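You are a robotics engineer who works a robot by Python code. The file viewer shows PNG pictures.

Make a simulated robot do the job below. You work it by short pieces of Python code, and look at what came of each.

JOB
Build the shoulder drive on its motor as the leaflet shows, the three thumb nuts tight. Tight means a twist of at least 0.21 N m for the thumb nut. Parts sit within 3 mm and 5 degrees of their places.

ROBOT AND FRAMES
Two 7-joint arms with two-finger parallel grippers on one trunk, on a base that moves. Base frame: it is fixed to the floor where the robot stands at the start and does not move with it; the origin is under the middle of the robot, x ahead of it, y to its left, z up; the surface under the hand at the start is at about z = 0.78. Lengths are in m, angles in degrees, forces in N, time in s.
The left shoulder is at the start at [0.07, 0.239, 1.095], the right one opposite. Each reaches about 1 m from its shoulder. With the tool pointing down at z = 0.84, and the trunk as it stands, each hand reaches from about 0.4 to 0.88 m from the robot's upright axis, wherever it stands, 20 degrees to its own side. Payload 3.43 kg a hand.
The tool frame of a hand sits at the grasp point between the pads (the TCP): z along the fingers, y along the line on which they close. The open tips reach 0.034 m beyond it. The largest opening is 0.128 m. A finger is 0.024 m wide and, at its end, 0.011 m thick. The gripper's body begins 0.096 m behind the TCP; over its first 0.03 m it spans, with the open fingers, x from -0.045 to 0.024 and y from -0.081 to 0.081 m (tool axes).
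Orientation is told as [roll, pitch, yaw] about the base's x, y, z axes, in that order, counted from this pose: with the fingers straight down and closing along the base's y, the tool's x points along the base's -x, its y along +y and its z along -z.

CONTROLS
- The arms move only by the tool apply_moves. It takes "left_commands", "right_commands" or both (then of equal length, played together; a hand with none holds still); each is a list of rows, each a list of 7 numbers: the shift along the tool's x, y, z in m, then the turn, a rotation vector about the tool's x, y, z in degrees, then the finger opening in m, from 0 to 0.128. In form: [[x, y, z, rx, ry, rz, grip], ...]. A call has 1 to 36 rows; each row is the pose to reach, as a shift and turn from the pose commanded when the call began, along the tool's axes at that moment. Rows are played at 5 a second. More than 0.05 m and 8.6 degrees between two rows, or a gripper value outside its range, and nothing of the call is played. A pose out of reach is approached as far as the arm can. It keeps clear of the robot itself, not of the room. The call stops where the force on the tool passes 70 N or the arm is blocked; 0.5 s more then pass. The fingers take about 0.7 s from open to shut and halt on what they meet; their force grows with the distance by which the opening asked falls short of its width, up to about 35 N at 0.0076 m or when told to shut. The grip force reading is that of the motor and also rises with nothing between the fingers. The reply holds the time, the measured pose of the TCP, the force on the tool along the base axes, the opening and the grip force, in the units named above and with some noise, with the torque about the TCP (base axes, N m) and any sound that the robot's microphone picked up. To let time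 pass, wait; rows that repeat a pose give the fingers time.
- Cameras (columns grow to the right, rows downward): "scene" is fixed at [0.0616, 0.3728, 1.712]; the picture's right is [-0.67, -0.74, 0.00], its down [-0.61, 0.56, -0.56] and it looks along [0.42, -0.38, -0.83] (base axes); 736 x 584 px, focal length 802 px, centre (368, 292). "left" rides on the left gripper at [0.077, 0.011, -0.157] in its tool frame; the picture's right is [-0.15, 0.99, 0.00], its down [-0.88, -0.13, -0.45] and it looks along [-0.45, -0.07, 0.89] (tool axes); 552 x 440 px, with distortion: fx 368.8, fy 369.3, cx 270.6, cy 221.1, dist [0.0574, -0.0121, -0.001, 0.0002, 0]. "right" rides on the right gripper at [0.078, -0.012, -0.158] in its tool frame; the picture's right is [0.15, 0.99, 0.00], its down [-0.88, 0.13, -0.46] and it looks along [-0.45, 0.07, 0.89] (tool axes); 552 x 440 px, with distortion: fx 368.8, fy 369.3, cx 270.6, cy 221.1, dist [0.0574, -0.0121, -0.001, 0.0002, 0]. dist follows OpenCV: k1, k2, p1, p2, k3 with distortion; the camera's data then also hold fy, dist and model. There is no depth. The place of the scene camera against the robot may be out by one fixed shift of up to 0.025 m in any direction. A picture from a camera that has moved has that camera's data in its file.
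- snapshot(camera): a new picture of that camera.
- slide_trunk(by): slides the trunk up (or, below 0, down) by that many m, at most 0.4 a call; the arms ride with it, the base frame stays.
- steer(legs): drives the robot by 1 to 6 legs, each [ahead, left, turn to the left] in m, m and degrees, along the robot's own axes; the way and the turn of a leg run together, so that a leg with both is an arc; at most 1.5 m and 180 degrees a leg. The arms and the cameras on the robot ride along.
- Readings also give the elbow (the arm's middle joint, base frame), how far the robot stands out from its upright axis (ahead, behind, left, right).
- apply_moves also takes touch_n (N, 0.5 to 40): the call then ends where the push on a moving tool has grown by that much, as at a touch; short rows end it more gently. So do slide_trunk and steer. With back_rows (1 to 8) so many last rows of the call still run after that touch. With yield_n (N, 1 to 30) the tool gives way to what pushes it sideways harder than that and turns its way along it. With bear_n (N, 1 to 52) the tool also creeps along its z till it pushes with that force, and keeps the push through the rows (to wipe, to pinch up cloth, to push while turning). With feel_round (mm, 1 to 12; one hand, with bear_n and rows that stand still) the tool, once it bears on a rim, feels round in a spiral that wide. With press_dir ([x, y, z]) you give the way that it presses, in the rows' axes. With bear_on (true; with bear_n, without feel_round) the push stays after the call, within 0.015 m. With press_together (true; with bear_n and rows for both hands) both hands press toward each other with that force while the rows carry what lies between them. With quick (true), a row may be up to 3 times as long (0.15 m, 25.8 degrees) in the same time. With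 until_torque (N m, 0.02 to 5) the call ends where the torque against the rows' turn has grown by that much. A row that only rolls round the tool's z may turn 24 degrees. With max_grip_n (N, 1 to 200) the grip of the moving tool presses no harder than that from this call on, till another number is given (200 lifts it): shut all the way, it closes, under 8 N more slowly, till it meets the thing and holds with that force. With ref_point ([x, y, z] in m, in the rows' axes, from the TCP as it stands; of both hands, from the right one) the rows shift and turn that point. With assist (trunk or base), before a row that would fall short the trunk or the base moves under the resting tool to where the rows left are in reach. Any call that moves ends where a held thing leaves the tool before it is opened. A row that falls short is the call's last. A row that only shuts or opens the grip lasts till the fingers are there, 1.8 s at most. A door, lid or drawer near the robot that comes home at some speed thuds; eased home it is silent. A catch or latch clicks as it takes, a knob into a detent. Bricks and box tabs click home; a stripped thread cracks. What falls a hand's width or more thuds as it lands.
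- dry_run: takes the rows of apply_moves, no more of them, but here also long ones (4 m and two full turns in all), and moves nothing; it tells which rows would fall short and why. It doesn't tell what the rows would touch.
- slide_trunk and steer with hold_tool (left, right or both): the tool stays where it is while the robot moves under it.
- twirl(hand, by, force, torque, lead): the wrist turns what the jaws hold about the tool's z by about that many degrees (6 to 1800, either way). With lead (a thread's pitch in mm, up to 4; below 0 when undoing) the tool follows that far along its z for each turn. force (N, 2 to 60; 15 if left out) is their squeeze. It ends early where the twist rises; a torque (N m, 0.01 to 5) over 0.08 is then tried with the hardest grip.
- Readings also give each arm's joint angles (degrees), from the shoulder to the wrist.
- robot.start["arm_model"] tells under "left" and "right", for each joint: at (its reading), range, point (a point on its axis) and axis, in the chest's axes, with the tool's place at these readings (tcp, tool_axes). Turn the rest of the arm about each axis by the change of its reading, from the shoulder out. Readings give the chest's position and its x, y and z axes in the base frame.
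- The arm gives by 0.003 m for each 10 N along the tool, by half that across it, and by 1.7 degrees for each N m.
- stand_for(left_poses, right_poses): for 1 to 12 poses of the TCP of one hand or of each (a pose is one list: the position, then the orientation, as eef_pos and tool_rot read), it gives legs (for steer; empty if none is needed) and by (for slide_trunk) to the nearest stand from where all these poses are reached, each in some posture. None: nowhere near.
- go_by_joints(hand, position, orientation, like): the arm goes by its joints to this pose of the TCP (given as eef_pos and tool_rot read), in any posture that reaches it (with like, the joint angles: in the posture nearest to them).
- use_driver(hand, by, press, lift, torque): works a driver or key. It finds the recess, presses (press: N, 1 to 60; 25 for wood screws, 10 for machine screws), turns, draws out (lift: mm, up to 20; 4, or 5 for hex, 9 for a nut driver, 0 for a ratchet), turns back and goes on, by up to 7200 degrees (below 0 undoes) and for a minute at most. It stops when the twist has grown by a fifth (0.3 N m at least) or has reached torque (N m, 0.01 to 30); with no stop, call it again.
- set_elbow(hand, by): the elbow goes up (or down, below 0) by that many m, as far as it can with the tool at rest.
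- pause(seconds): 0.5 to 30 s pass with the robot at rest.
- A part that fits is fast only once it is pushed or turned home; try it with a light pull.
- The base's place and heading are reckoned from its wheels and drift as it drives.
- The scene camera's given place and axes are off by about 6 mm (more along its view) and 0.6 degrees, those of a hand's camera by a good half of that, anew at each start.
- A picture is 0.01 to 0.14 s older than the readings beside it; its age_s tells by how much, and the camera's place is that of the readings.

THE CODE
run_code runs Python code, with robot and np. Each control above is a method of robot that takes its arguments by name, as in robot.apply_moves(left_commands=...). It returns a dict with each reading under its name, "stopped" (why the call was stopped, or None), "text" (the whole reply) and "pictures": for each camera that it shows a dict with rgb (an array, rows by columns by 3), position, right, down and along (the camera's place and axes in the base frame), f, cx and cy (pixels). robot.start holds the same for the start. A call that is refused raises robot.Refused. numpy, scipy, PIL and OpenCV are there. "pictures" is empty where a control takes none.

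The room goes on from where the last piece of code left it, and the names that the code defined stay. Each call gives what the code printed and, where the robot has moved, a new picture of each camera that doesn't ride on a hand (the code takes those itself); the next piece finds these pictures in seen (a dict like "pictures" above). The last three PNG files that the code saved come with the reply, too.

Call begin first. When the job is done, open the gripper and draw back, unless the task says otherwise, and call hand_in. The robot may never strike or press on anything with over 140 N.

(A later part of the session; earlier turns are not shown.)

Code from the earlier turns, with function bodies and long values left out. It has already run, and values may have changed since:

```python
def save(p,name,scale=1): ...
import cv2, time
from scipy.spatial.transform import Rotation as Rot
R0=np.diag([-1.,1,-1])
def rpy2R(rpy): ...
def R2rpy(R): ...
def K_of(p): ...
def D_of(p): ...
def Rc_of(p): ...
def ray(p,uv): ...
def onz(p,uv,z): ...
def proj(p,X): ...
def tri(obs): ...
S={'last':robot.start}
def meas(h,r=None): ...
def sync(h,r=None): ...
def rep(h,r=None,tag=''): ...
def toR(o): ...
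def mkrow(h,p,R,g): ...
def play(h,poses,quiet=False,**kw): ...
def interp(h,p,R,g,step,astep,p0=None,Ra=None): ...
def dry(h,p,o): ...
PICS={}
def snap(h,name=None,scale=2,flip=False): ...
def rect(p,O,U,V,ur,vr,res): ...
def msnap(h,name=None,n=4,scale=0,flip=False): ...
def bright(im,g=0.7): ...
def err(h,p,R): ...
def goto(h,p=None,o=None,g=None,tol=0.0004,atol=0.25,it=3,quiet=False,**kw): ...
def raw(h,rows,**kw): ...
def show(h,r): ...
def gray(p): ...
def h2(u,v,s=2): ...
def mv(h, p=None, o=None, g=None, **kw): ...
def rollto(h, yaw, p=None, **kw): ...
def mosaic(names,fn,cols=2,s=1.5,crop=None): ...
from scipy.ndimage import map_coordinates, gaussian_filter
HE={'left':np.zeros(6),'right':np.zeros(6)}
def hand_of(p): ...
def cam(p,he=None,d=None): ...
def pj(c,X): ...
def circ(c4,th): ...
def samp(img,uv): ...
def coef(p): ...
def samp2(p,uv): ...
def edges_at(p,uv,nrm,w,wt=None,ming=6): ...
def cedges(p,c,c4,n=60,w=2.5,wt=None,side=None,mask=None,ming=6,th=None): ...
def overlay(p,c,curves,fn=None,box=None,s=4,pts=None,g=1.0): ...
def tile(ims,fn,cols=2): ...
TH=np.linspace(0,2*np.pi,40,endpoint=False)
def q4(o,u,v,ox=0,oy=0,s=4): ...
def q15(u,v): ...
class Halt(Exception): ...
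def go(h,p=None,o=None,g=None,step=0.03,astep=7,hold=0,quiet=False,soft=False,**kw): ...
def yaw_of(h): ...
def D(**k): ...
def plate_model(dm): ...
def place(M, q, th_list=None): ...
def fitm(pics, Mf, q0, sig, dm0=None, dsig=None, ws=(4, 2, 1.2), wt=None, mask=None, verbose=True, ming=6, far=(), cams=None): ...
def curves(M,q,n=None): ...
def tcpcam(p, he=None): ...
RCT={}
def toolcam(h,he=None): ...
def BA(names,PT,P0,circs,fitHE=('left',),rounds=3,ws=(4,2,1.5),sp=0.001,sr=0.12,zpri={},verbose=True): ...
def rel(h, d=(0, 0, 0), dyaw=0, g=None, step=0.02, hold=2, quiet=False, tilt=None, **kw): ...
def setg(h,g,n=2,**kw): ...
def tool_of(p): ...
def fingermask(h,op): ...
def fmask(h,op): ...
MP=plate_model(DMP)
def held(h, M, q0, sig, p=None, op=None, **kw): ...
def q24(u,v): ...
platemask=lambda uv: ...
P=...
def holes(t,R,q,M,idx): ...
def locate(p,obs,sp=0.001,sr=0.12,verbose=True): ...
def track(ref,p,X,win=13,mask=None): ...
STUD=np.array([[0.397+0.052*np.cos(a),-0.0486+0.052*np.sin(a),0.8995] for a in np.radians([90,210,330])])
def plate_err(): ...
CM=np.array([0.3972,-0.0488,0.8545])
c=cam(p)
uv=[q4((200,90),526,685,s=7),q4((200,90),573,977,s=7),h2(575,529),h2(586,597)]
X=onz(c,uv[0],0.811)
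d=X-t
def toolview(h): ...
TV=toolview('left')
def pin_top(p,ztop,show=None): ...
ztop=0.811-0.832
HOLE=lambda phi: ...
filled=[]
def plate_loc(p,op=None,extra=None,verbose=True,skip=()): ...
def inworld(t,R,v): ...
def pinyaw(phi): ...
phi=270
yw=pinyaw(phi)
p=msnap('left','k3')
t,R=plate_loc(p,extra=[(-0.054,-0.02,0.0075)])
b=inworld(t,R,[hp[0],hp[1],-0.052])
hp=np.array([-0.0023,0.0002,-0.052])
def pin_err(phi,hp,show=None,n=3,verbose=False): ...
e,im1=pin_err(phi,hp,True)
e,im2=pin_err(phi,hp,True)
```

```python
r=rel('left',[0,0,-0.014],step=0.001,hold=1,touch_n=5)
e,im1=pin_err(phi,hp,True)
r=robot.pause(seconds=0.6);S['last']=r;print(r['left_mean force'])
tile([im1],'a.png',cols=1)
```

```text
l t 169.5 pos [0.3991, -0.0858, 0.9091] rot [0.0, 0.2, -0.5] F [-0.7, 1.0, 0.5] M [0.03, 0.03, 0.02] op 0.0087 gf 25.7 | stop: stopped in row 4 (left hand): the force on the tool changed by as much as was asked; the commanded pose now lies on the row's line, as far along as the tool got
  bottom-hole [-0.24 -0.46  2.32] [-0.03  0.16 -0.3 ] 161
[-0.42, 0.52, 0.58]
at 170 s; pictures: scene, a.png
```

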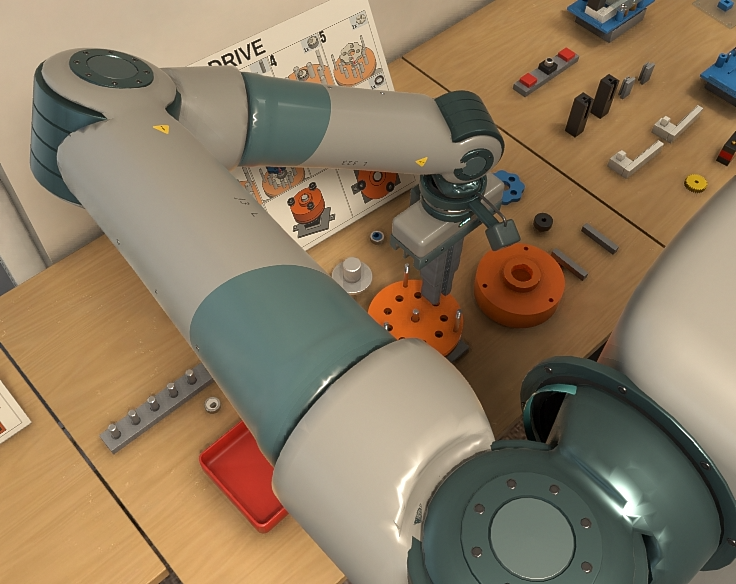

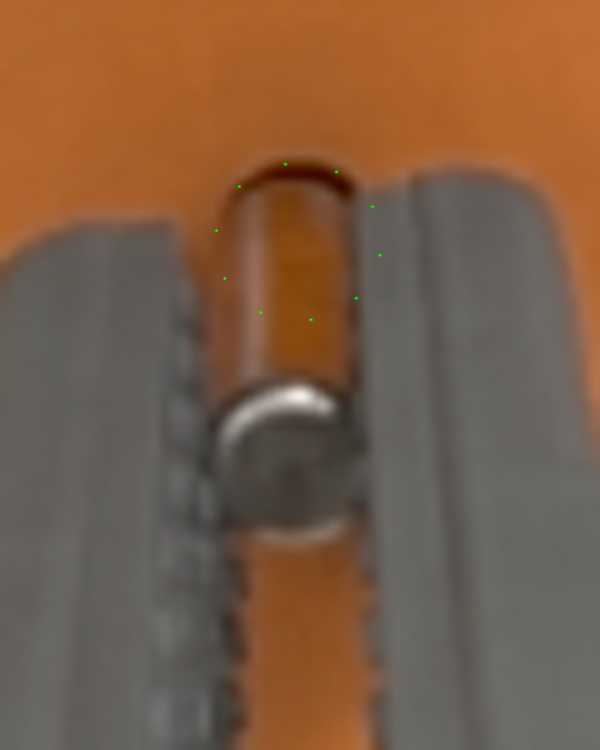

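```python
HE['left'][:3]+=RCT['left'].T@np.array([0,0,-0.003])
CM[2]=0.8575; STUD[:,2]=0.9025
for k in P: P[k][2]+=0.003
TV=toolview('left')
def plate_loc(p,op=None,extra=None,verbose=True,skip=()):
    h=hand_of(p); op=S['last'][h+'_opening'] if op is None else op
    p.pop('d',None); c=cam(p); m=fingermask(h,op)
    def block(x,y,z0,z1,r):
        cv2.fillConvexPoly(m,cv2.convexHull(pj(c,np.vstack([circ([x,y,z,r],TH) for z in(z0,z1)])).astype(np.float32)).round().astype(np.int32),0)
    for f in filled: block(*HOLE(f)[:2],CM[2],0.884,0.0075)
    for s in STUD: block(s[0],s[1],CM[2],0.905,0.0055)
    block(CM[0],CM[1],CM[2],0.878,0.0075)
    t,R=tool_of(p)
    for e in (extra or []): block(t[0],t[1],t[2]+e[0],t[2]+e[1],e[2])
    for e in skip: block(*e)
    mk=lambda uv,p=None: m[np.clip(uv[:,1].round().astype(int),0,439),np.clip(uv[:,0].round().astype(int),0,551)]>0
    M=[(0,0,0,0.06,140,None,'far')]+MP[2:11]
    q,_=fitm([p],M,[*CM,90,0,0],[.002,.002,.0015,0.2,0.15,0.15],ws=(5,3,1.8,1.2),mask=mk,verbose=verbose)
    Rq=Rot.from_rotvec(np.radians([q[4],q[5],0])).as_matrix()@Rot.from_euler('z',q[3]-90,degrees=True).as_matrix()
    pos=CM+Rq.T@(c['position']-q[:3]); p['d']=np.r_[pos-c['position'],Rot.from_matrix(Rq.T).as_rotvec()]
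    plate_loc.mask=m
    return tool_of(p)
def fingermask(h,op):
    tc=toolcam(h); polys=[]
    for s in(-1,1):
        X=np.array([[x,s*(op/2+y),z] for x in(-0.014,0.014) for (y,z) in[(-0.0008,0.035),(0.012,0.035),(0.02,0.0),(-0.0008,-0.09),(0.035,-0.09)]])
        polys.append(cv2.convexHull(pj(tc,X).astype(np.float32)))
    m=np.ones((440,552),np.uint8)
    for q in polys: cv2.fillConvexPoly(m,q.round().astype(np.int32),0)
    pts=[(0,335),(552,274),(552,440),(0,440)] if h=='left' else [(0,285),(552,349),(552,440),(0,440)]
    cv2.fillConvexPoly(m,np.array(pts,np.int32),0)
    return m
print('apex',onz(TV,q4((220,130),373,268,s=7),-0.051)+[0.0047,0,0],'top',onz(TV,q4((245,150),293,465,s=10),-0.019),onz(TV,q4((245,150),293,465,s=10),-0.021))
hp=np.array([-0.001,0.0,-0.052])
e,im1=pin_err(phi,hp,True)
rel('left',[-e[0],-e[1],0.001])
e,im2=pin_err(phi,hp,True)
tile([im1,im2],'a.png')
```

```text
apex [-0.0014  0.0003 -0.051 ] top [-0.0011  0.0001 -0.019 ] [-0.0003 -0.0001 -0.021 ]
  bottom-hole [ 1.36 -1.04 -0.34] [-0.28 -0.13 -0.34] 161
 l t 172.0 pos [0.3972, -0.0857, 0.9108] rot [-0.2, 0.2, -0.2] F [-0.9, 0.5, -0.8] M [-0.01, -0.04, 0.0] op 0.0087 gf 26.4 | stop: None
  bottom-hole [-0.24 -0.1   0.77] [-0.2   0.03 -0.12] 156
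at 172 s; pictures: scene, a.png
```

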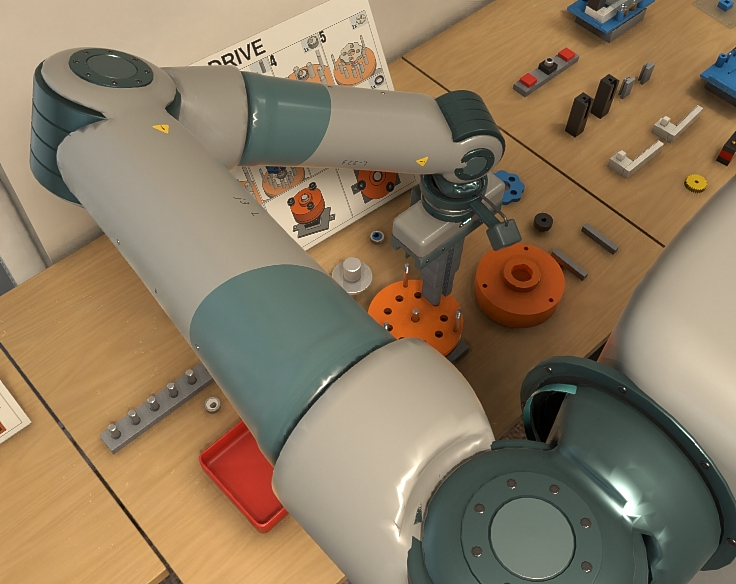

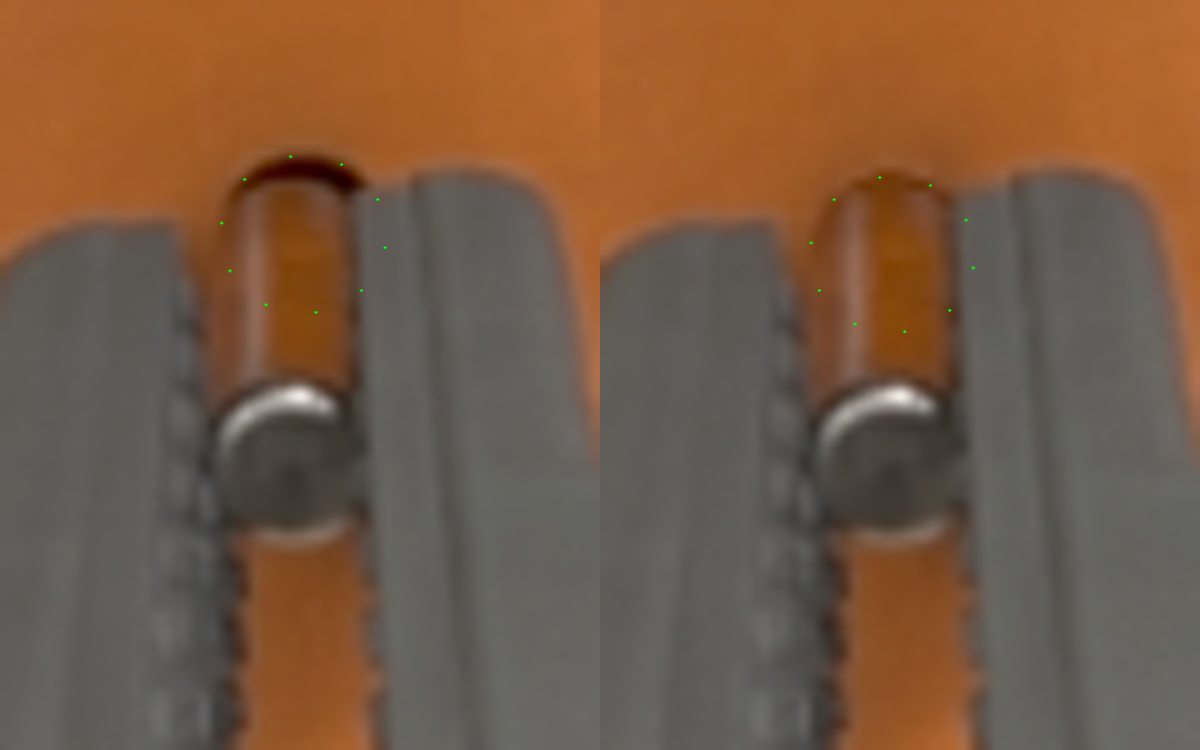

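```python
r=rel('left',[0,0,-0.012],step=0.001,hold=1,touch_n=6)
e,im1=pin_err(phi,hp,True)
r=robot.pause(seconds=0.6);S['last']=r;print(r['left_mean force'])
e,im2=pin_err(phi,hp,True)
tile([im1,im2],'a.png')
```

```text
l t 175.0 pos [0.3984, -0.0851, 0.9031] rot [-0.1, 0.3, -0.3] F [-0.1, -0.2, -0.1] M [-0.04, 0.01, -0.01] op 0.0087 gf 25.6 | stop: stopped in row 12 (left hand): the force on the tool changed by as much as was asked; the commanded pose now lies on the row's line, as far along as the tool got
  bottom-hole [ 0.61 -0.12 -8.02] [-0.05  0.12 -0.28] 159
[0.09, -0.2, -0.46]
  bottom-hole [ 0.06  0.33 -7.89] [-0.05  0.19 -0.23] 158
at 176 s; pictures: scene, a.png
```

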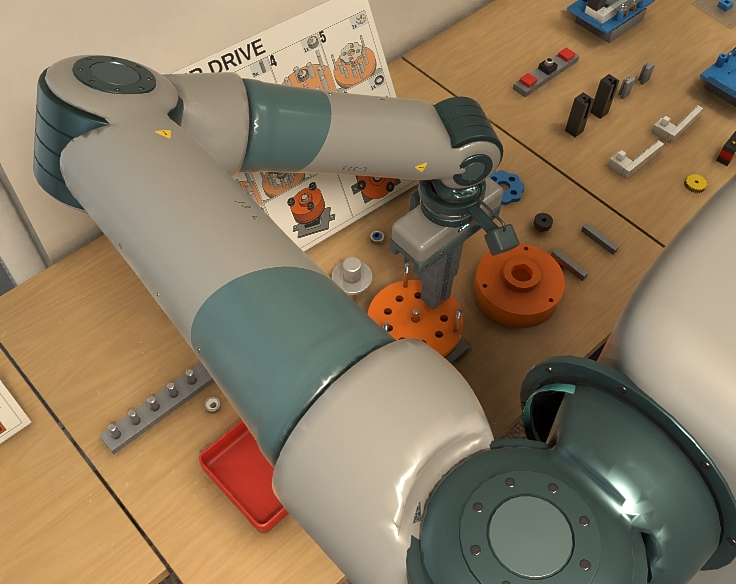

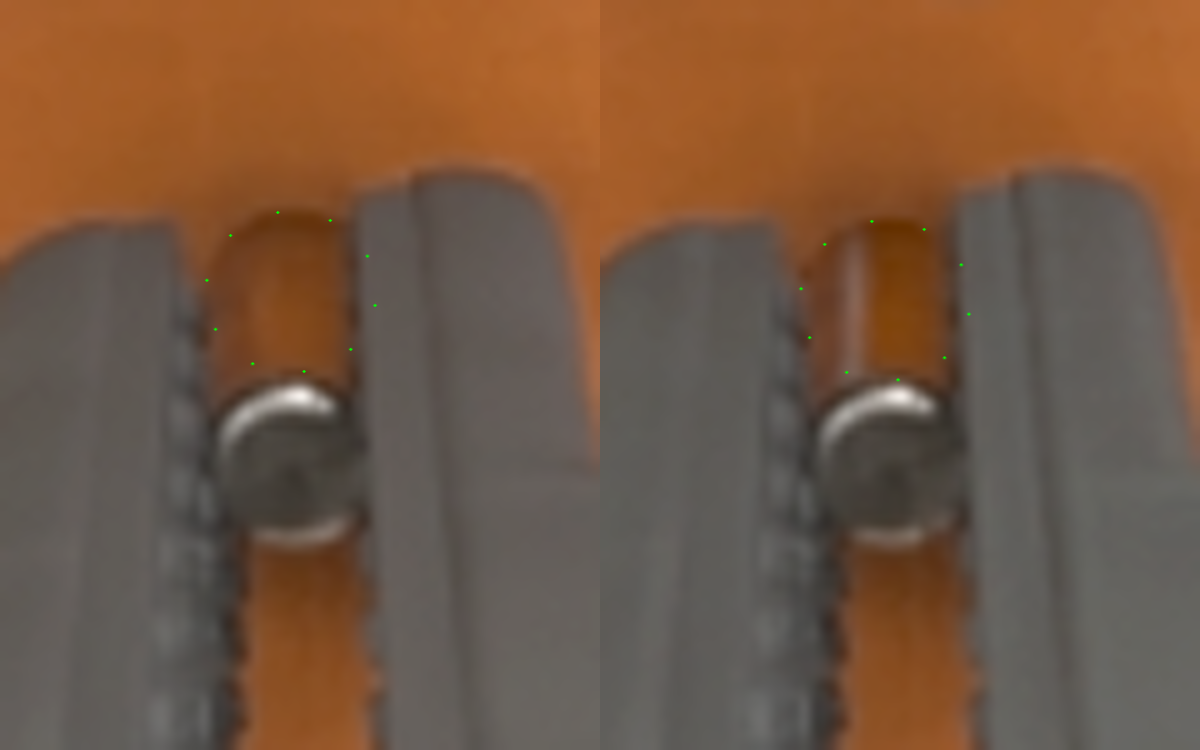

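```python
def release_pin(phi):
    setg('left',0.016,n=2); rel('left',[0,0,0.022],step=0.006,hold=0,quiet=True); rel('left',[0,0,0.035],step=0.015,hold=0,quiet=True); filled.append(phi)
release_pin(phi)
def tmatch(ref,p,box,rng=(3,10)):
    a=gray(ref).astype(np.float32)[box[1]:box[3],box[0]:box[2]]; b=gray(p).astype(np.float32)[box[1]-rng[1]:box[3]+rng[1],box[0]-rng[0]:box[2]+rng[0]]
    a=cv2.resize(a,None,fx=5,fy=5,interpolation=cv2.INTER_CUBIC); b=cv2.resize(b,None,fx=5,fy=5,interpolation=cv2.INTER_CUBIC)
    m=cv2.matchTemplate(b,a,cv2.TM_CCOEFF_NORMED); j,i=np.unravel_index(m.argmax(),m.shape)
    return np.array([i/5-rng[0],j/5-rng[1]]),m.max()
TOP0=np.array(q4((245,150),293,465,s=10))
def zavg(p):
    return 0.5*(tool_of(p)[0][2]+p['tcp'][0][2])
def pick_pin(i):
    X=np.array([0.5472,0.0848+0.028*i,0.812])
    t=meas('left')[0]; mv('left',[t[0],t[1],max(t[2],0.96)],quiet=True)
    rollto('left',90,[X[0],X[1],0.93],g=0.026)
    mv('left',[X[0],X[1],0.852],quiet=True)
    for k in range(2):
        p=msnap('left','k0',n=3); p['d']=np.r_[0,0,zavg(p)-tool_of(p)[0][2],0,0,0]
        M=[(0,-0.028*j,0,0.0053,24,(0.58,0.58,0.58)) for j in (1,2) if i-j>=0]
        q,_=fitm([p],M,[X[0],X[1],0.788,0,0,0],[.003,.003,1e-5,.1,1e-3,1e-3],ws=(5,3,1.5),ming=3)
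        t,R=tool_of(p); d=q[:3]-t; print('  pin-tcp',np.round(d*1000,1))
        if k==0: rel('left',[d[0],d[1],0.832-t[2]],step=0.005,quiet=True)
        elif abs(d[0])>0.0006: rel('left',[d[0],0,0],quiet=True); p=msnap('left',n=1)
    im0=overlay(PICS['k0'],cam(PICS['k0']),curves(M,q),box=(235,80,315,225),s=5,g=0.7)
    z1=zavg(p); r=setg('left',0.0,n=3,max_grip_n=30); z=(2*z1+r['left_eef_pos'][2])/3
    if not 0.007<r['left_opening']<0.0105: raise Halt('grip')
    rel('left',[0,0,0.014],step=0.002,hold=0,quiet=True); rel('left',[0,0,0.032],step=0.01,quiet=True)
    p=msnap('left','kk',n=3); s,v=tmatch(PICS['k2'],p,(266,184,281,207))
    zb=0.780-z; hp=onz(TV,TOP0+s,zb+0.033); hp=np.array([hp[0]-0.0001,0,zb]); print('  in hand',np.round(hp*1000,2),s,round(v,2))
    im1=overlay(p,TV,[circ([hp[0],0,zb+0.032,0.00475],TH[::3]),circ([hp[0],0,zb+0.001,0.00475],TH[::3])],box=(235,80,315,225),s=5,g=0.7)
    return hp,TOP0+s,[im0,im1]
def put_pin(phi,hp,top):
    yw=float(pinyaw(phi)); H=HOLE(phi); ims=[]
    t=meas('left')[0]; mv('left',[t[0]-0.015,t[1]-0.02,0.965],quiet=True)
    off=Rot.from_euler('z',yw,degrees=True).apply([hp[0],0,0])
    rollto('left',yw,[H[0]-off[0],H[1]-off[1],0.965])
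    p=msnap('left',n=2); t,R=plate_loc(p,extra=[(-0.056,-0.02,0.0075)],verbose=False); e=inworld(t,R,hp)-H
    rel('left',[-e[0],-e[1],0.004-e[2]],step=0.012,quiet=True)
    for attempt in range(3):
        for k in range(5):
            e,im=pin_err(phi,hp,True)
            if np.hypot(e[0],e[1])<0.00045 and e[2]<0.0025: break
            rel('left',[-e[0]*0.85,-e[1]*0.85,np.clip(0.0015-e[2],-0.003,0.002)],quiet=True)
        ims.append(im)
        r=rel('left',[0,0,-0.0105-max(e[2],0)],step=0.001,hold=1,touch_n=6,quiet=True)
        e,im=pin_err(phi,hp,True); ims.append(im)
        if e[2]<-0.0062: break
        if e[2]>-0.0025:
            zb=hp[2]-e[2]-0.0003; hp=np.array([onz(TV,top,zb+0.033)[0]-0.0001,0,zb]); print('  blocked; in hand now',hp)
            rel('left',[0,0,0.0015],quiet=True)
        else:
            r=raw('left',[[0,0,0,0,0,0,0]]*10,bear_n=8); rep('left'); e,im=pin_err(phi,hp,True); ims.append(im)
            if e[2]<-0.0062: break
            tile(ims,'b.png',cols=len(ims)); raise Halt('half in')
    else: tile(ims,'b.png',cols=3); raise Halt('not in')
    release_pin(phi); return ims
hp,top,ims=pick_pin(1); tile(ims,'a.png')
```

```text
l t 176.3 pos [0.3986, -0.0853, 0.9028] rot [-0.1, 0.3, -0.3] F [0.1, 0.0, 0.4] M [-0.02, 0.01, 0.0] op 0.0155 gf 0.0 | stop: None
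 l t 182.4 pos [0.546, 0.1127, 0.9319] rot [-0.5, 0.0, 90.3] F [-0.5, -0.3, -0.5] M [-0.01, -0.01, 0.0] op 0.0255 gf 0.0 | stop: None
q [0.5464 0.1146 0.788 ] [-0. -0. -0.] dm [] mad 0.19 n 15 in 10
  pin-tcp [  0.9  -0.2 -62.3]
q [0.5475 0.1147 0.788 ] [ 0. -0. -0.] dm [] mad 0.38 n 14 in 8
  pin-tcp [ -1.6   0.5 -44.5]
 l t 188.0 pos [0.5468, 0.1108, 0.8326] rot [-0.3, 0.0, 90.3] F [-0.4, 0.3, 0.1] M [0.03, 0.01, 0.01] op 0.0084 gf 25.1 | stop: None
  in hand [  0.2    0.   -52.22] [0.4 2.2] 0.95
at 192 s; pictures: scene, a.png
```

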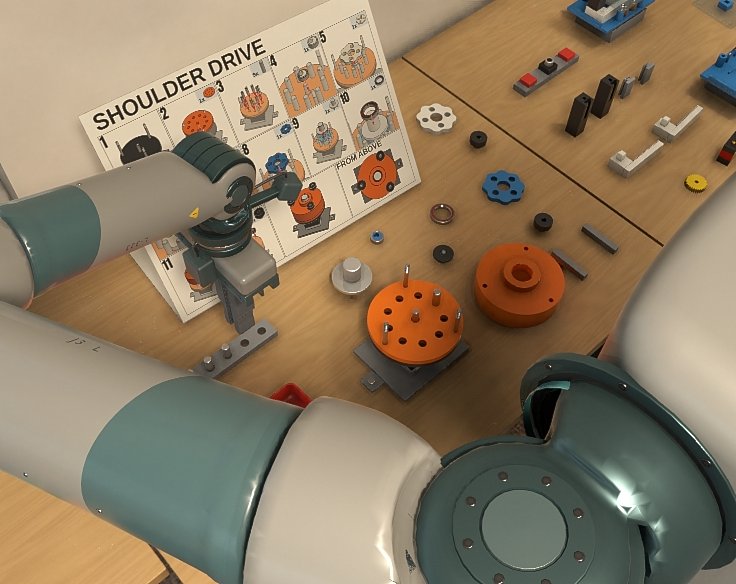

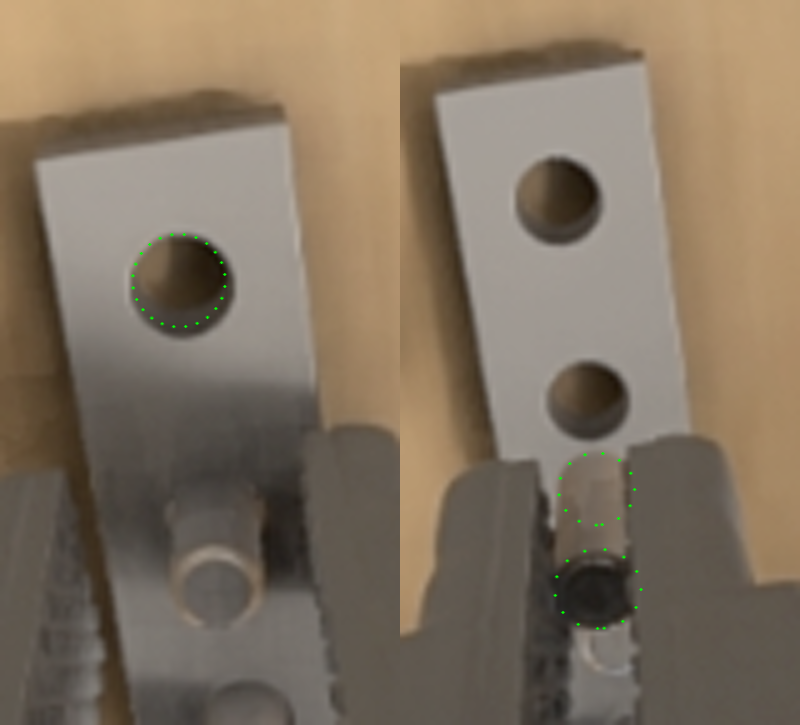

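```python
import inspect
ims=put_pin(310,hp,top); tile(ims,'a.png',cols=len(ims))
def pick_pin(i):
    X=np.array([0.5472,0.0848+0.028*i,0.812])
    t=meas('left')[0]
    if t[2]<0.955: mv('left',[t[0],t[1],0.96],quiet=True)
    rollto('left',90,[X[0],X[1],0.945],g=0.026)
    mv('left',[X[0],X[1],0.852],quiet=True)
    for k in range(2):
        p=msnap('left','k0',n=3); p['d']=np.r_[0,0,zavg(p)-tool_of(p)[0][2],0,0,0]
        M=[(0,-0.028*j,0,0.0059,24,(0.58,0.58,0.58)) for j in (1,2) if i-j>=0]
        q,_=fitm([p],M,[X[0],X[1],0.788,0,0,0],[.003,.003,1e-5,.1,1e-3,1e-3],ws=(5,3,1.5),ming=3)
        t,R=tool_of(p); d=q[:3]-t; print('  pin-tcp',np.round(d*1000,1))
        if k==0: rel('left',[d[0],d[1],0.832-t[2]],step=0.005,quiet=True)
        elif abs(d[0])>0.0007: rel('left',[d[0]*0.8,0,0],quiet=True); p=msnap('left',n=1)
    im0=overlay(PICS['k0'],cam(PICS['k0']),curves(M,q),box=(235,80,315,225),s=5,g=0.7)
    z1=zavg(p); r=setg('left',0.0,n=3,max_grip_n=30); z=(2*z1+r['left_eef_pos'][2])/3
    if not 0.007<r['left_opening']<0.0105: raise Halt('grip')
    rel('left',[0,0,0.014],step=0.002,hold=0,quiet=True); rel('left',[0,0,0.032],step=0.01,quiet=True)
    p=msnap('left','kk',n=3); s,v=tmatch(PICS['k2'],p,(266,184,281,207))
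    zb=0.780-z; hp=onz(TV,TOP0+s,zb+0.033); hp=np.array([hp[0]-0.0001,0,zb]); print('  in hand',np.round(hp*1000,2),s,round(v,2))
    im1=overlay(p,TV,[circ([hp[0],0,zb+0.032,0.00475],TH[::3]),circ([hp[0],0,zb+0.001,0.00475],TH[::3])],box=(235,80,315,225),s=5,g=0.7)
    if v<0.75: tile([im0,im1],'b.png'); raise Halt('match')
    return hp,TOP0+s,[im0,im1]
```

```text
l t 196.0 pos [0.4197, -0.0741, 0.9636] rot [0.1, 0.1, 32.7] F [0.6, -0.6, 0.1] M [-0.01, 0.0, -0.02] op 0.0084 gf 25.0 | stop: None
  bottom-hole [2.35 1.56 4.73] [ 0.11  0.19 32.77] 157
  bottom-hole [0.06 0.61 1.96] [-0.07  0.17 32.73] 148
  bottom-hole [-0.33 -0.63  1.41] [ 0.18  0.14 32.72] 146
  bottom-hole [0.36 0.2  1.51] [ 0.13  0.2  32.73] 148
  bottom-hole [ 0.18 -0.24 -8.69] [ 0.25  0.1  32.78] 146
 l t 205.5 pos [0.4196, -0.0773, 0.9025] rot [0.3, 0.3, 32.7] F [0.0, 1.0, 0.7] M [0.01, 0.01, -0.05] op 0.0155 gf 0.1 | stop: None
at 208 s; pictures: scene, a.png
```

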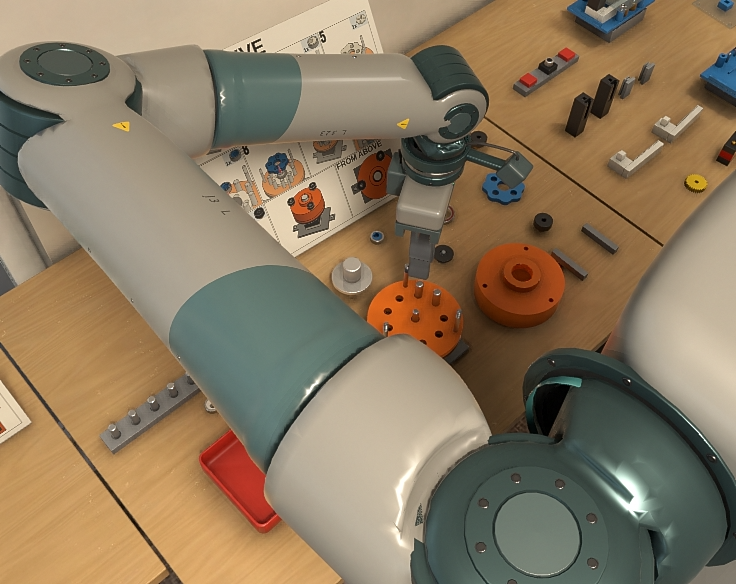

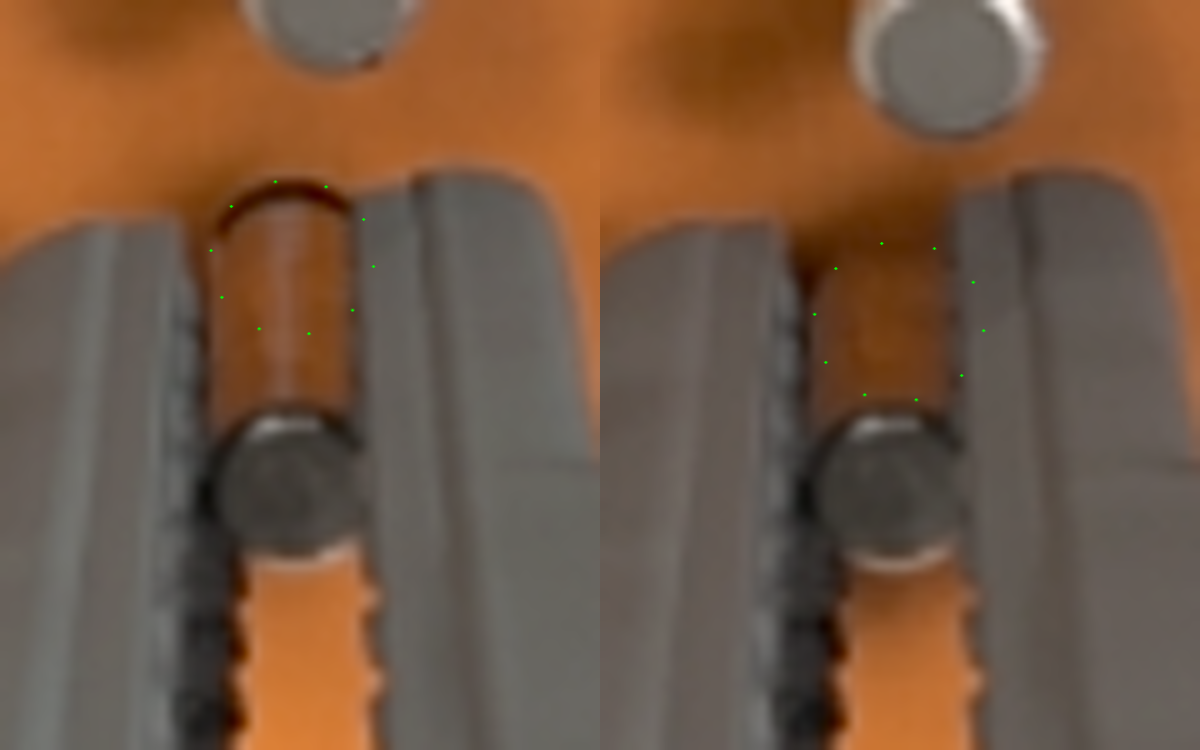

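```python
def put_pin(phi,hp,top):
    yw=float(pinyaw(phi)); H=HOLE(phi); ims=[]
    t=meas('left')[0]; mv('left',[t[0]-0.015,t[1]-0.02,0.968],quiet=True)
    off=Rot.from_euler('z',yw,degrees=True).apply([hp[0],0,0])
    rollto('left',yw,[H[0]-off[0],H[1]-off[1],0.968])
    for zt in (0.031,0.015,0.003):
        p=msnap('left',n=2); t,R=plate_loc(p,extra=[(-0.056,-0.02,0.0075)],verbose=False); e=inworld(t,R,hp)-H; print('  approach',np.round(e*1000,1))
        rel('left',[-e[0],-e[1],zt-e[2]],step=0.008,quiet=True)
    for attempt in range(3):
        for k in range(5):
            e,im=pin_err(phi,hp,True)
            if np.hypot(e[0],e[1])<0.00045 and e[2]<0.0032: break
            rel('left',[-e[0]*0.75,-e[1]*0.75,np.clip(0.0015-e[2],-0.003,0.002)],quiet=True)
        ims.append(im)
        r=rel('left',[0,0,-0.0105-max(e[2],0)],step=0.001,hold=1,touch_n=6,quiet=True)
        e,im=pin_err(phi,hp,True); ims.append(im)
        if e[2]<-0.0062: break
        if e[2]>-0.0025:
            zb=hp[2]-e[2]-0.0003; hp=np.array([onz(TV,top,zb+0.033)[0]-0.0001,0,zb]); print('  blocked; in hand now',hp)
            rel('left',[0,0,0.0015],quiet=True)
        else:
            r=raw('left',[[0,0,0,0,0,0,0]]*10,bear_n=8); rep('left'); e,im=pin_err(phi,hp,True); ims.append(im)
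            if e[2]<-0.0062: break
            tile(ims,'b.png',cols=len(ims)); raise Halt('half in')
    else: tile(ims,'b.png',cols=3); raise Halt('not in')
    release_pin(phi); return ims
def small(ims,s=0.5): return [cv2.resize(i,None,fx=s,fy=s,interpolation=cv2.INTER_AREA) for i in ims]
al=[]
for i,phi in [(2,350),(3,230)]:
    hp,top,im0=pick_pin(i); ims=put_pin(phi,hp,top); al+=small(im0+ims[-2:],0.6)
tile(al,'a.png',cols=4)
```

```text
l t 211.6 pos [0.5461, 0.1378, 0.9464] rot [0.5, 0.3, 90.2] F [-0.1, -0.2, 0.1] M [-0.05, 0.02, -0.01] op 0.0257 gf 0.0 | stop: None
q [0.5478 0.1412 0.788 ] [ 0. -0.  0.] dm [] mad 0.23 n 48 in 43
  pin-tcp [ -0.7   0.9 -62. ]
q [0.5476 0.1433 0.788 ] [-0.02 -0.   -0.  ] dm [] mad 0.27 n 48 in 46
  pin-tcp [ -0.5  -1.2 -44.1]
 l t 216.1 pos [0.5463, 0.1436, 0.8325] rot [0.2, 0.1, 90.2] F [0.1, 0.0, -0.3] M [-0.01, -0.01, 0.01] op 0.0085 gf 25.6 | stop: None
  in hand [ -2.03   0.   -52.29] [ 0.  -1.6] 0.98
 l t 225.2 pos [0.4309, -0.055, 0.9672] rot [0.2, 0.3, 87.0] F [0.1, 0.0, -0.9] M [-0.02, -0.01, 0.02] op 0.0085 gf 26.2 | stop: None
  approach [-1.5 -2.6 57.3]
  approach [ 0.2  2.4 30.4]
  approach [ 0.2  0.3 16.1]
  bottom-hole [ 0.86 -0.63  2.12] [-0.08  0.34 87.11] 113
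  bottom-hole [-0.51 -0.16  1.36] [ 0.12  0.3  87.12] 113
  bottom-hole [ 0.42 -0.19  1.8 ] [ 0.09  0.36 87.14] 115
  bottom-hole [-0.55  0.55  1.33] [ 0.17  0.24 87.12] 115
  bottom-hole [ 0.3  -0.22  1.47] [ 0.1   0.35 87.13] 115
  bottom-hole [-0.25 -0.21 -7.67] [ 0.02  0.18 87.23] 109
 l t 239.0 pos [0.4322, -0.0531, 0.9033] rot [0.2, 0.0, 87.1] F [0.9, -0.3, 0.6] M [0.0, 0.01, 0.0] op 0.0154 gf 0.1 | stop: None
 l t 244.6 pos [0.5472, 0.1665, 0.9453] rot [-0.4, 0.0, 89.7] F [0.1, 1.2, -0.9] M [-0.01, 0.0, -0.03] op 0.0257 gf 0.0 | stop: None
q [0.548  0.1717 0.788 ] [-0.02 -0.   -0.  ] dm [] mad 0.24 n 48 in 41
  pin-tcp [ -1.5   1.7 -64.7]
q [0.547  0.1702 0.788 ] [ 0.02 -0.   -0.  ] dm [] mad 0.26 n 48 in 41
  pin-tcp [ -1.1  -1.3 -44.3]
 l t 249.9 pos [0.5448, 0.1713, 0.8319] rot [-0.3, 0.1, 89.7] F [-0.1, -1.1, 0.5] M [0.0, 0.04, -0.04] op 0.0087 gf 25.3 | stop: None
  in hand [ -1.51   0.   -51.85] [ 0.  -0.4] 0.97
 l t 258.4 pos [0.3721, -0.0771, 0.967] rot [-0.1, 0.0, 147.1] F [-0.2, 0.3, 0.8] M [-0.04, 0.01, -0.03] op 0.0087 gf 25.6 | stop: None
  approach [ 2.  -1.9 57. ]
  approach [-0.2  0.4 30.6]
  approach [ 0.7 -0.6 15. ]
  bottom-hole [-0.57  0.4   3.4 ] [ -0.05   0.06 147.28] 107
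  bottom-hole [-0.36  0.28  1.1 ] [ -0.15   0.11 147.34] 107
  bottom-hole [-0.15 -0.    1.26] [ -0.09   0.08 147.32] 107
  bottom-hole [ 0.31  0.33 -8.22] [ -0.11   0.04 147.14] 102
 l t 266.8 pos [0.3725, -0.0758, 0.9025] rot [-0.1, -0.2, 147.0] F [0.2, 0.9, 0.2] M [0.02, 0.02, -0.01] op 0.0154 gf 0.0 | stop: None
at 269 s; pictures: scene, a.png
```

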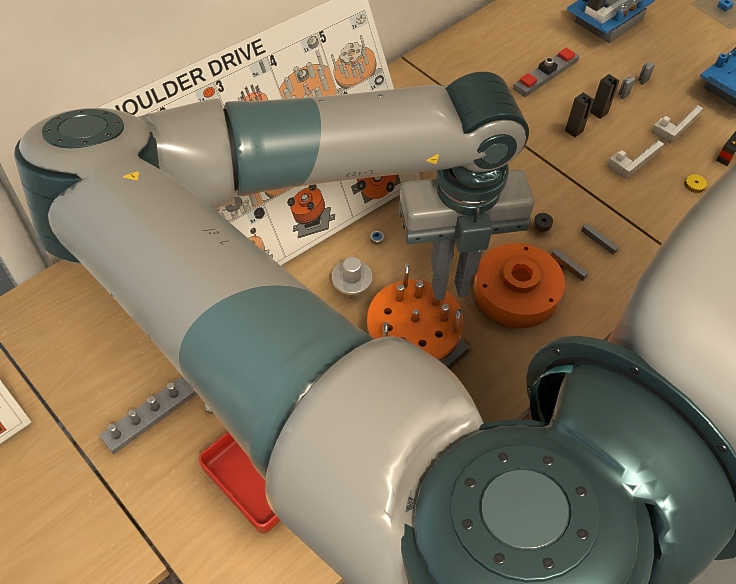

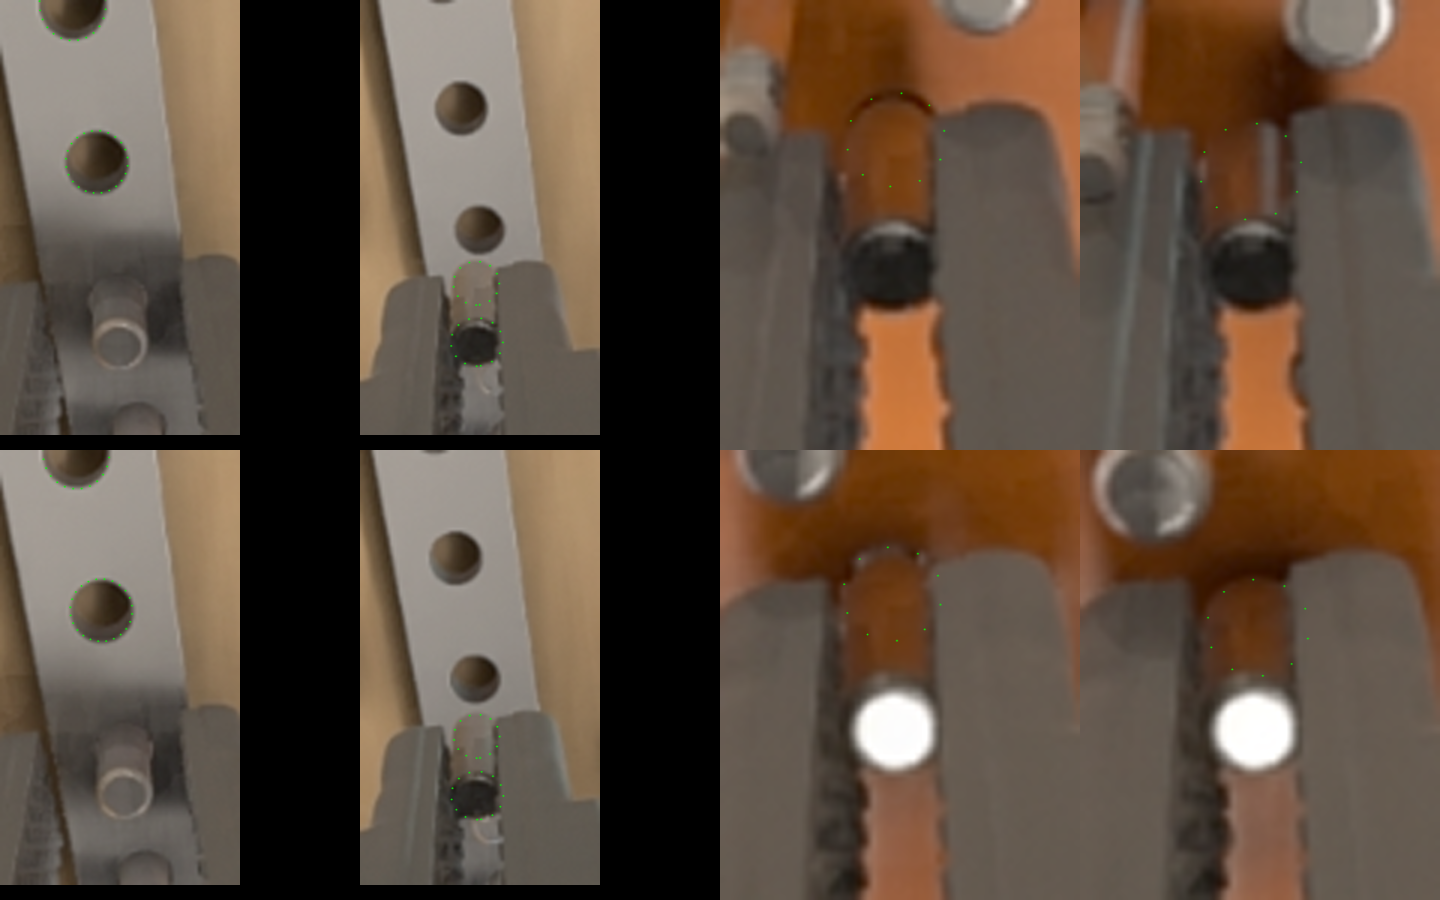

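```python
al=[]
for i,phi in [(4,190),(5,30)]:
    hp,top,im0=pick_pin(i); ims=put_pin(phi,hp,top); al+=small(im0+ims[-2:],0.5)
tile(al,'a.png',cols=4)
```

```text
l t 272.3 pos [0.5487, 0.1949, 0.9452] rot [0.3, -0.1, 90.1] F [0.1, 0.4, 0.8] M [0.0, 0.02, 0.0] op 0.0255 gf 0.1 | stop: None
q [0.5485 0.1971 0.788 ] [-0.05 -0.   -0.  ] dm [] mad 0.24 n 48 in 48
  pin-tcp [  0.7  -0.7 -62.1]
q [0.5468 0.1988 0.788 ] [-0.02 -0.   -0.  ] dm [] mad 0.34 n 48 in 35
  pin-tcp [  0.7  -1.  -46.5]
 l t 277.4 pos [0.5466, 0.1992, 0.8344] rot [0.0, -0.1, 90.0] F [-0.5, 0.5, 2.5] M [-0.04, 0.02, 0.03] op 0.0087 gf 26.0 | stop: None
  in hand [ -1.34   0.   -53.91] [ 0.  -1.6] 0.95
 l t 285.3 pos [0.3617, -0.0561, 0.968] rot [0.1, -0.3, 93.1] F [-0.4, 0.8, 0.7] M [0.02, 0.01, -0.04] op 0.0087 gf 26.0 | stop: None
  approach [ 0.5 -1.7 55.8]
  approach [ 1.9  0.2 29.5]
  approach [-1.1  0.1 15.3]
  bottom-hole [0.3  0.44 2.87] [ 0.21 -0.46 93.29] 64
  bottom-hole [ 0.18 -0.25  1.15] [-0.05 -0.33 93.24] 64
 l t 294.4 pos [0.3609, -0.0544, 0.9043] rot [0.1, -0.4, 93.0] F [0.5, 0.3, -0.6] M [0.05, -0.02, -0.01] op 0.0087 gf 25.7 | stop: stopped in row 13 (left hand): the force on the tool changed by as much as was asked; the commanded pose now lies on the row's line, as far along as the tool got
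  bottom-hole [ 0.38 -0.27 -7.77] [ 0.14 -0.24 93.44] 63
 l t 295.1 pos [0.3605, -0.0539, 0.9046] rot [0.1, -0.5, 93.0] F [-0.6, -0.5, -0.2] M [-0.02, 0.02, -0.01] op 0.0157 gf 0.2 | stop: None
 l t 300.5 pos [0.5467, 0.2225, 0.945] rot [0.3, 0.0, 90.0] F [-0.4, 0.2, -0.1] M [-0.02, 0.0, -0.01] op 0.0258 gf 0.1 | stop: None
q [0.5477 0.2272 0.788 ] [-0.02 -0.   -0.  ] dm [] mad 0.21 n 48 in 44
  pin-tcp [  0.3   0.  -62.7]
q [0.5471 0.2274 0.788 ] [-0.06 -0.   -0.  ] dm [] mad 0.34 n 48 in 33
  pin-tcp [ -1.2  -0.9 -45. ]
 l t 305.7 pos [0.5466, 0.2273, 0.8324] rot [0.4, -0.1, 90.1] F [-0.3, 0.0, -0.2] M [0.0, 0.0, 0.01] op 0.0087 gf 25.6 | stop: None
  in hand [ -1.29   0.   -52.93] [ 0.  -0.8] 0.95
 l t 316.0 pos [0.4286, -0.0289, 0.9694] rot [-0.2, 0.0, 120.0] F [-0.3, 0.4, -0.2] M [-0.02, 0.03, 0.0] op 0.0087 gf 25.8 | stop: None
  approach [ 1.   0.5 58.5]
  approach [-0.6 -1.5 30.7]
  approach [ 0.7  1.1 14.5]
  bottom-hole [ 0.04 -1.07  3.45] [ -0.18   0.02 120.24] 78
  bottom-hole [-0.41 -0.18  1.74] [ -0.1    0.04 120.26] 79
  bottom-hole [-0.43 -0.06  1.79] [ -0.09   0.03 120.26] 79
  bottom-hole [-0.01  0.38 -8.41] [ -0.22   0.15 120.34] 79
 l t 328.8 pos [0.426, -0.0294, 0.903] rot [-0.1, -0.2, 119.9] F [0.3, 0.6, -0.9] M [0.0, -0.01, 0.0] op 0.0154 gf 0.0 | stop: None
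at 332 s; pictures: scene, a.png
```

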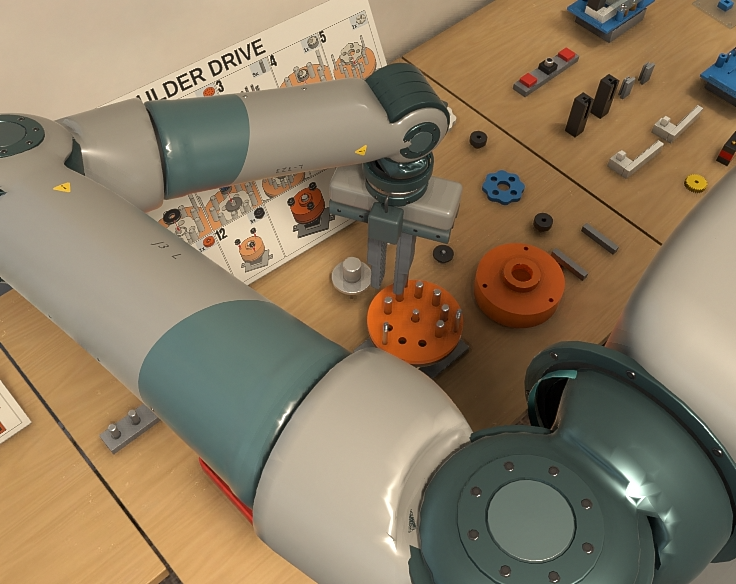

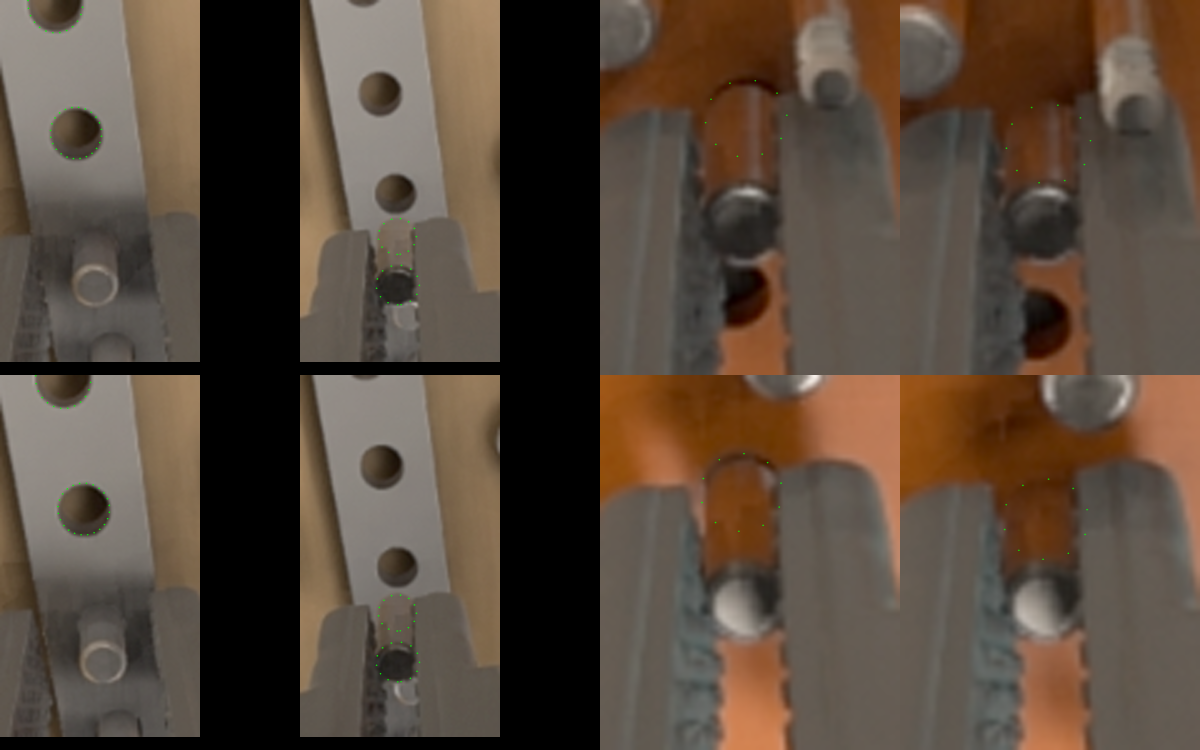

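```python
al=[]
for i,phi in [(6,70),(7,110)]:
    hp,top,im0=pick_pin(i); ims=put_pin(phi,hp,top); al+=small(im0+ims[-2:],0.5)
tile(al,'a.png',cols=4)
```

```text
l t 335.4 pos [0.5474, 0.2521, 0.9431] rot [0.3, 0.2, 90.0] F [0.0, 0.2, 0.7] M [0.01, -0.02, -0.02] op 0.0257 gf 0.0 | stop: None
q [0.547  0.2552 0.788 ] [-0.04 -0.    0.  ] dm [] mad 0.27 n 48 in 41
  pin-tcp [ -1.8   0.2 -65.4]
q [0.5477 0.2547 0.788 ] [-0.05 -0.   -0.  ] dm [] mad 0.32 n 48 in 35
  pin-tcp [  0.7   0.1 -43.9]
 l t 340.0 pos [0.5452, 0.2532, 0.8325] rot [-0.1, 0.0, 90.0] F [-1.0, -0.1, 0.4] M [0.03, -0.03, 0.02] op 0.0085 gf 25.5 | stop: None
  in hand [  0.47   0.   -52.28] [0.4 2.6] 0.93
 l t 350.9 pos [0.4115, -0.0158, 0.9677] rot [0.0, 0.3, -27.0] F [-0.4, 0.0, 0.1] M [0.02, -0.02, 0.0] op 0.0085 gf 25.9 | stop: None
  approach [ 0.7 -1.1 57.3]
  approach [-0.4 -0.7 31.5]
  approach [-0.6  0.3 15. ]
  bottom-hole [ 0.75 -0.83  3.4 ] [ -0.1    0.1  -26.61] 78
  bottom-hole [0.92 0.19 1.73] [ -0.1    0.19 -26.58] 73
  bottom-hole [-0.1  -0.06  1.06] [ -0.07   0.22 -26.57] 77
  bottom-hole [-0.23 -0.34 -8.89] [ -0.06   0.14 -26.9 ] 72
 l t 362.6 pos [0.4087, -0.0145, 0.9013] rot [0.0, 0.2, -26.9] F [-0.7, -0.1, -0.5] M [-0.01, 0.01, 0.04] op 0.0155 gf 0.1 | stop: None
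 l t 369.0 pos [0.5464, 0.2812, 0.9431] rot [0.2, 0.1, 89.9] F [-1.1, 0.5, 0.2] M [-0.03, -0.01, 0.0] op 0.0255 gf 0.1 | stop: None
q [0.5465 0.2818 0.788 ] [-0.04 -0.   -0.  ] dm [] mad 0.27 n 48 in 41
  pin-tcp [ -3.1   2.3 -65.6]
q [0.5475 0.2827 0.788 ] [-0.01 -0.   -0.  ] dm [] mad 0.27 n 48 in 42
  pin-tcp [ -1.5   0.1 -42.7]
 l t 374.5 pos [0.5457, 0.2817, 0.8317] rot [0.0, 0.1, 89.8] F [0.5, 0.6, -0.2] M [0.03, 0.04, -0.03] op 0.0086 gf 26.1 | stop: None
  in hand [ -0.94   0.   -51.55] [0.  0.8] 0.93
 l t 383.2 pos [0.3837, -0.0155, 0.9678] rot [0.2, 0.2, 27.0] F [0.0, -0.4, -1.1] M [0.02, 0.01, 0.03] op 0.0086 gf 25.2 | stop: None
  approach [-1.3 -0.7 58.1]
  approach [ 0.7 -0.4 31.6]
  approach [-0.4  0.6 14.9]
  bottom-hole [0.62 1.4  3.3 ] [ 0.07  0.29 26.98] 73
  bottom-hole [ 0.23 -0.57  1.53] [ 0.14  0.3  26.95] 74
  bottom-hole [-0.51 -0.18  1.65] [ 0.1   0.22 26.91] 71
  bottom-hole [-0.56 -0.05  1.72] [ 0.08  0.23 26.9 ] 71
  bottom-hole [0.69 0.26 1.63] [ 0.14  0.27 26.92] 73
  bottom-hole [ 0.28  0.05 -8.72] [-0.08  0.22 27.08] 68
 l t 397.8 pos [0.3849, -0.0138, 0.9013] rot [0.3, 0.3, 27.0] F [-0.3, -1.1, 0.4] M [0.01, 0.02, 0.0] op 0.0155 gf 0.0 | stop: None
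at 400 s; pictures: scene, a.png
```

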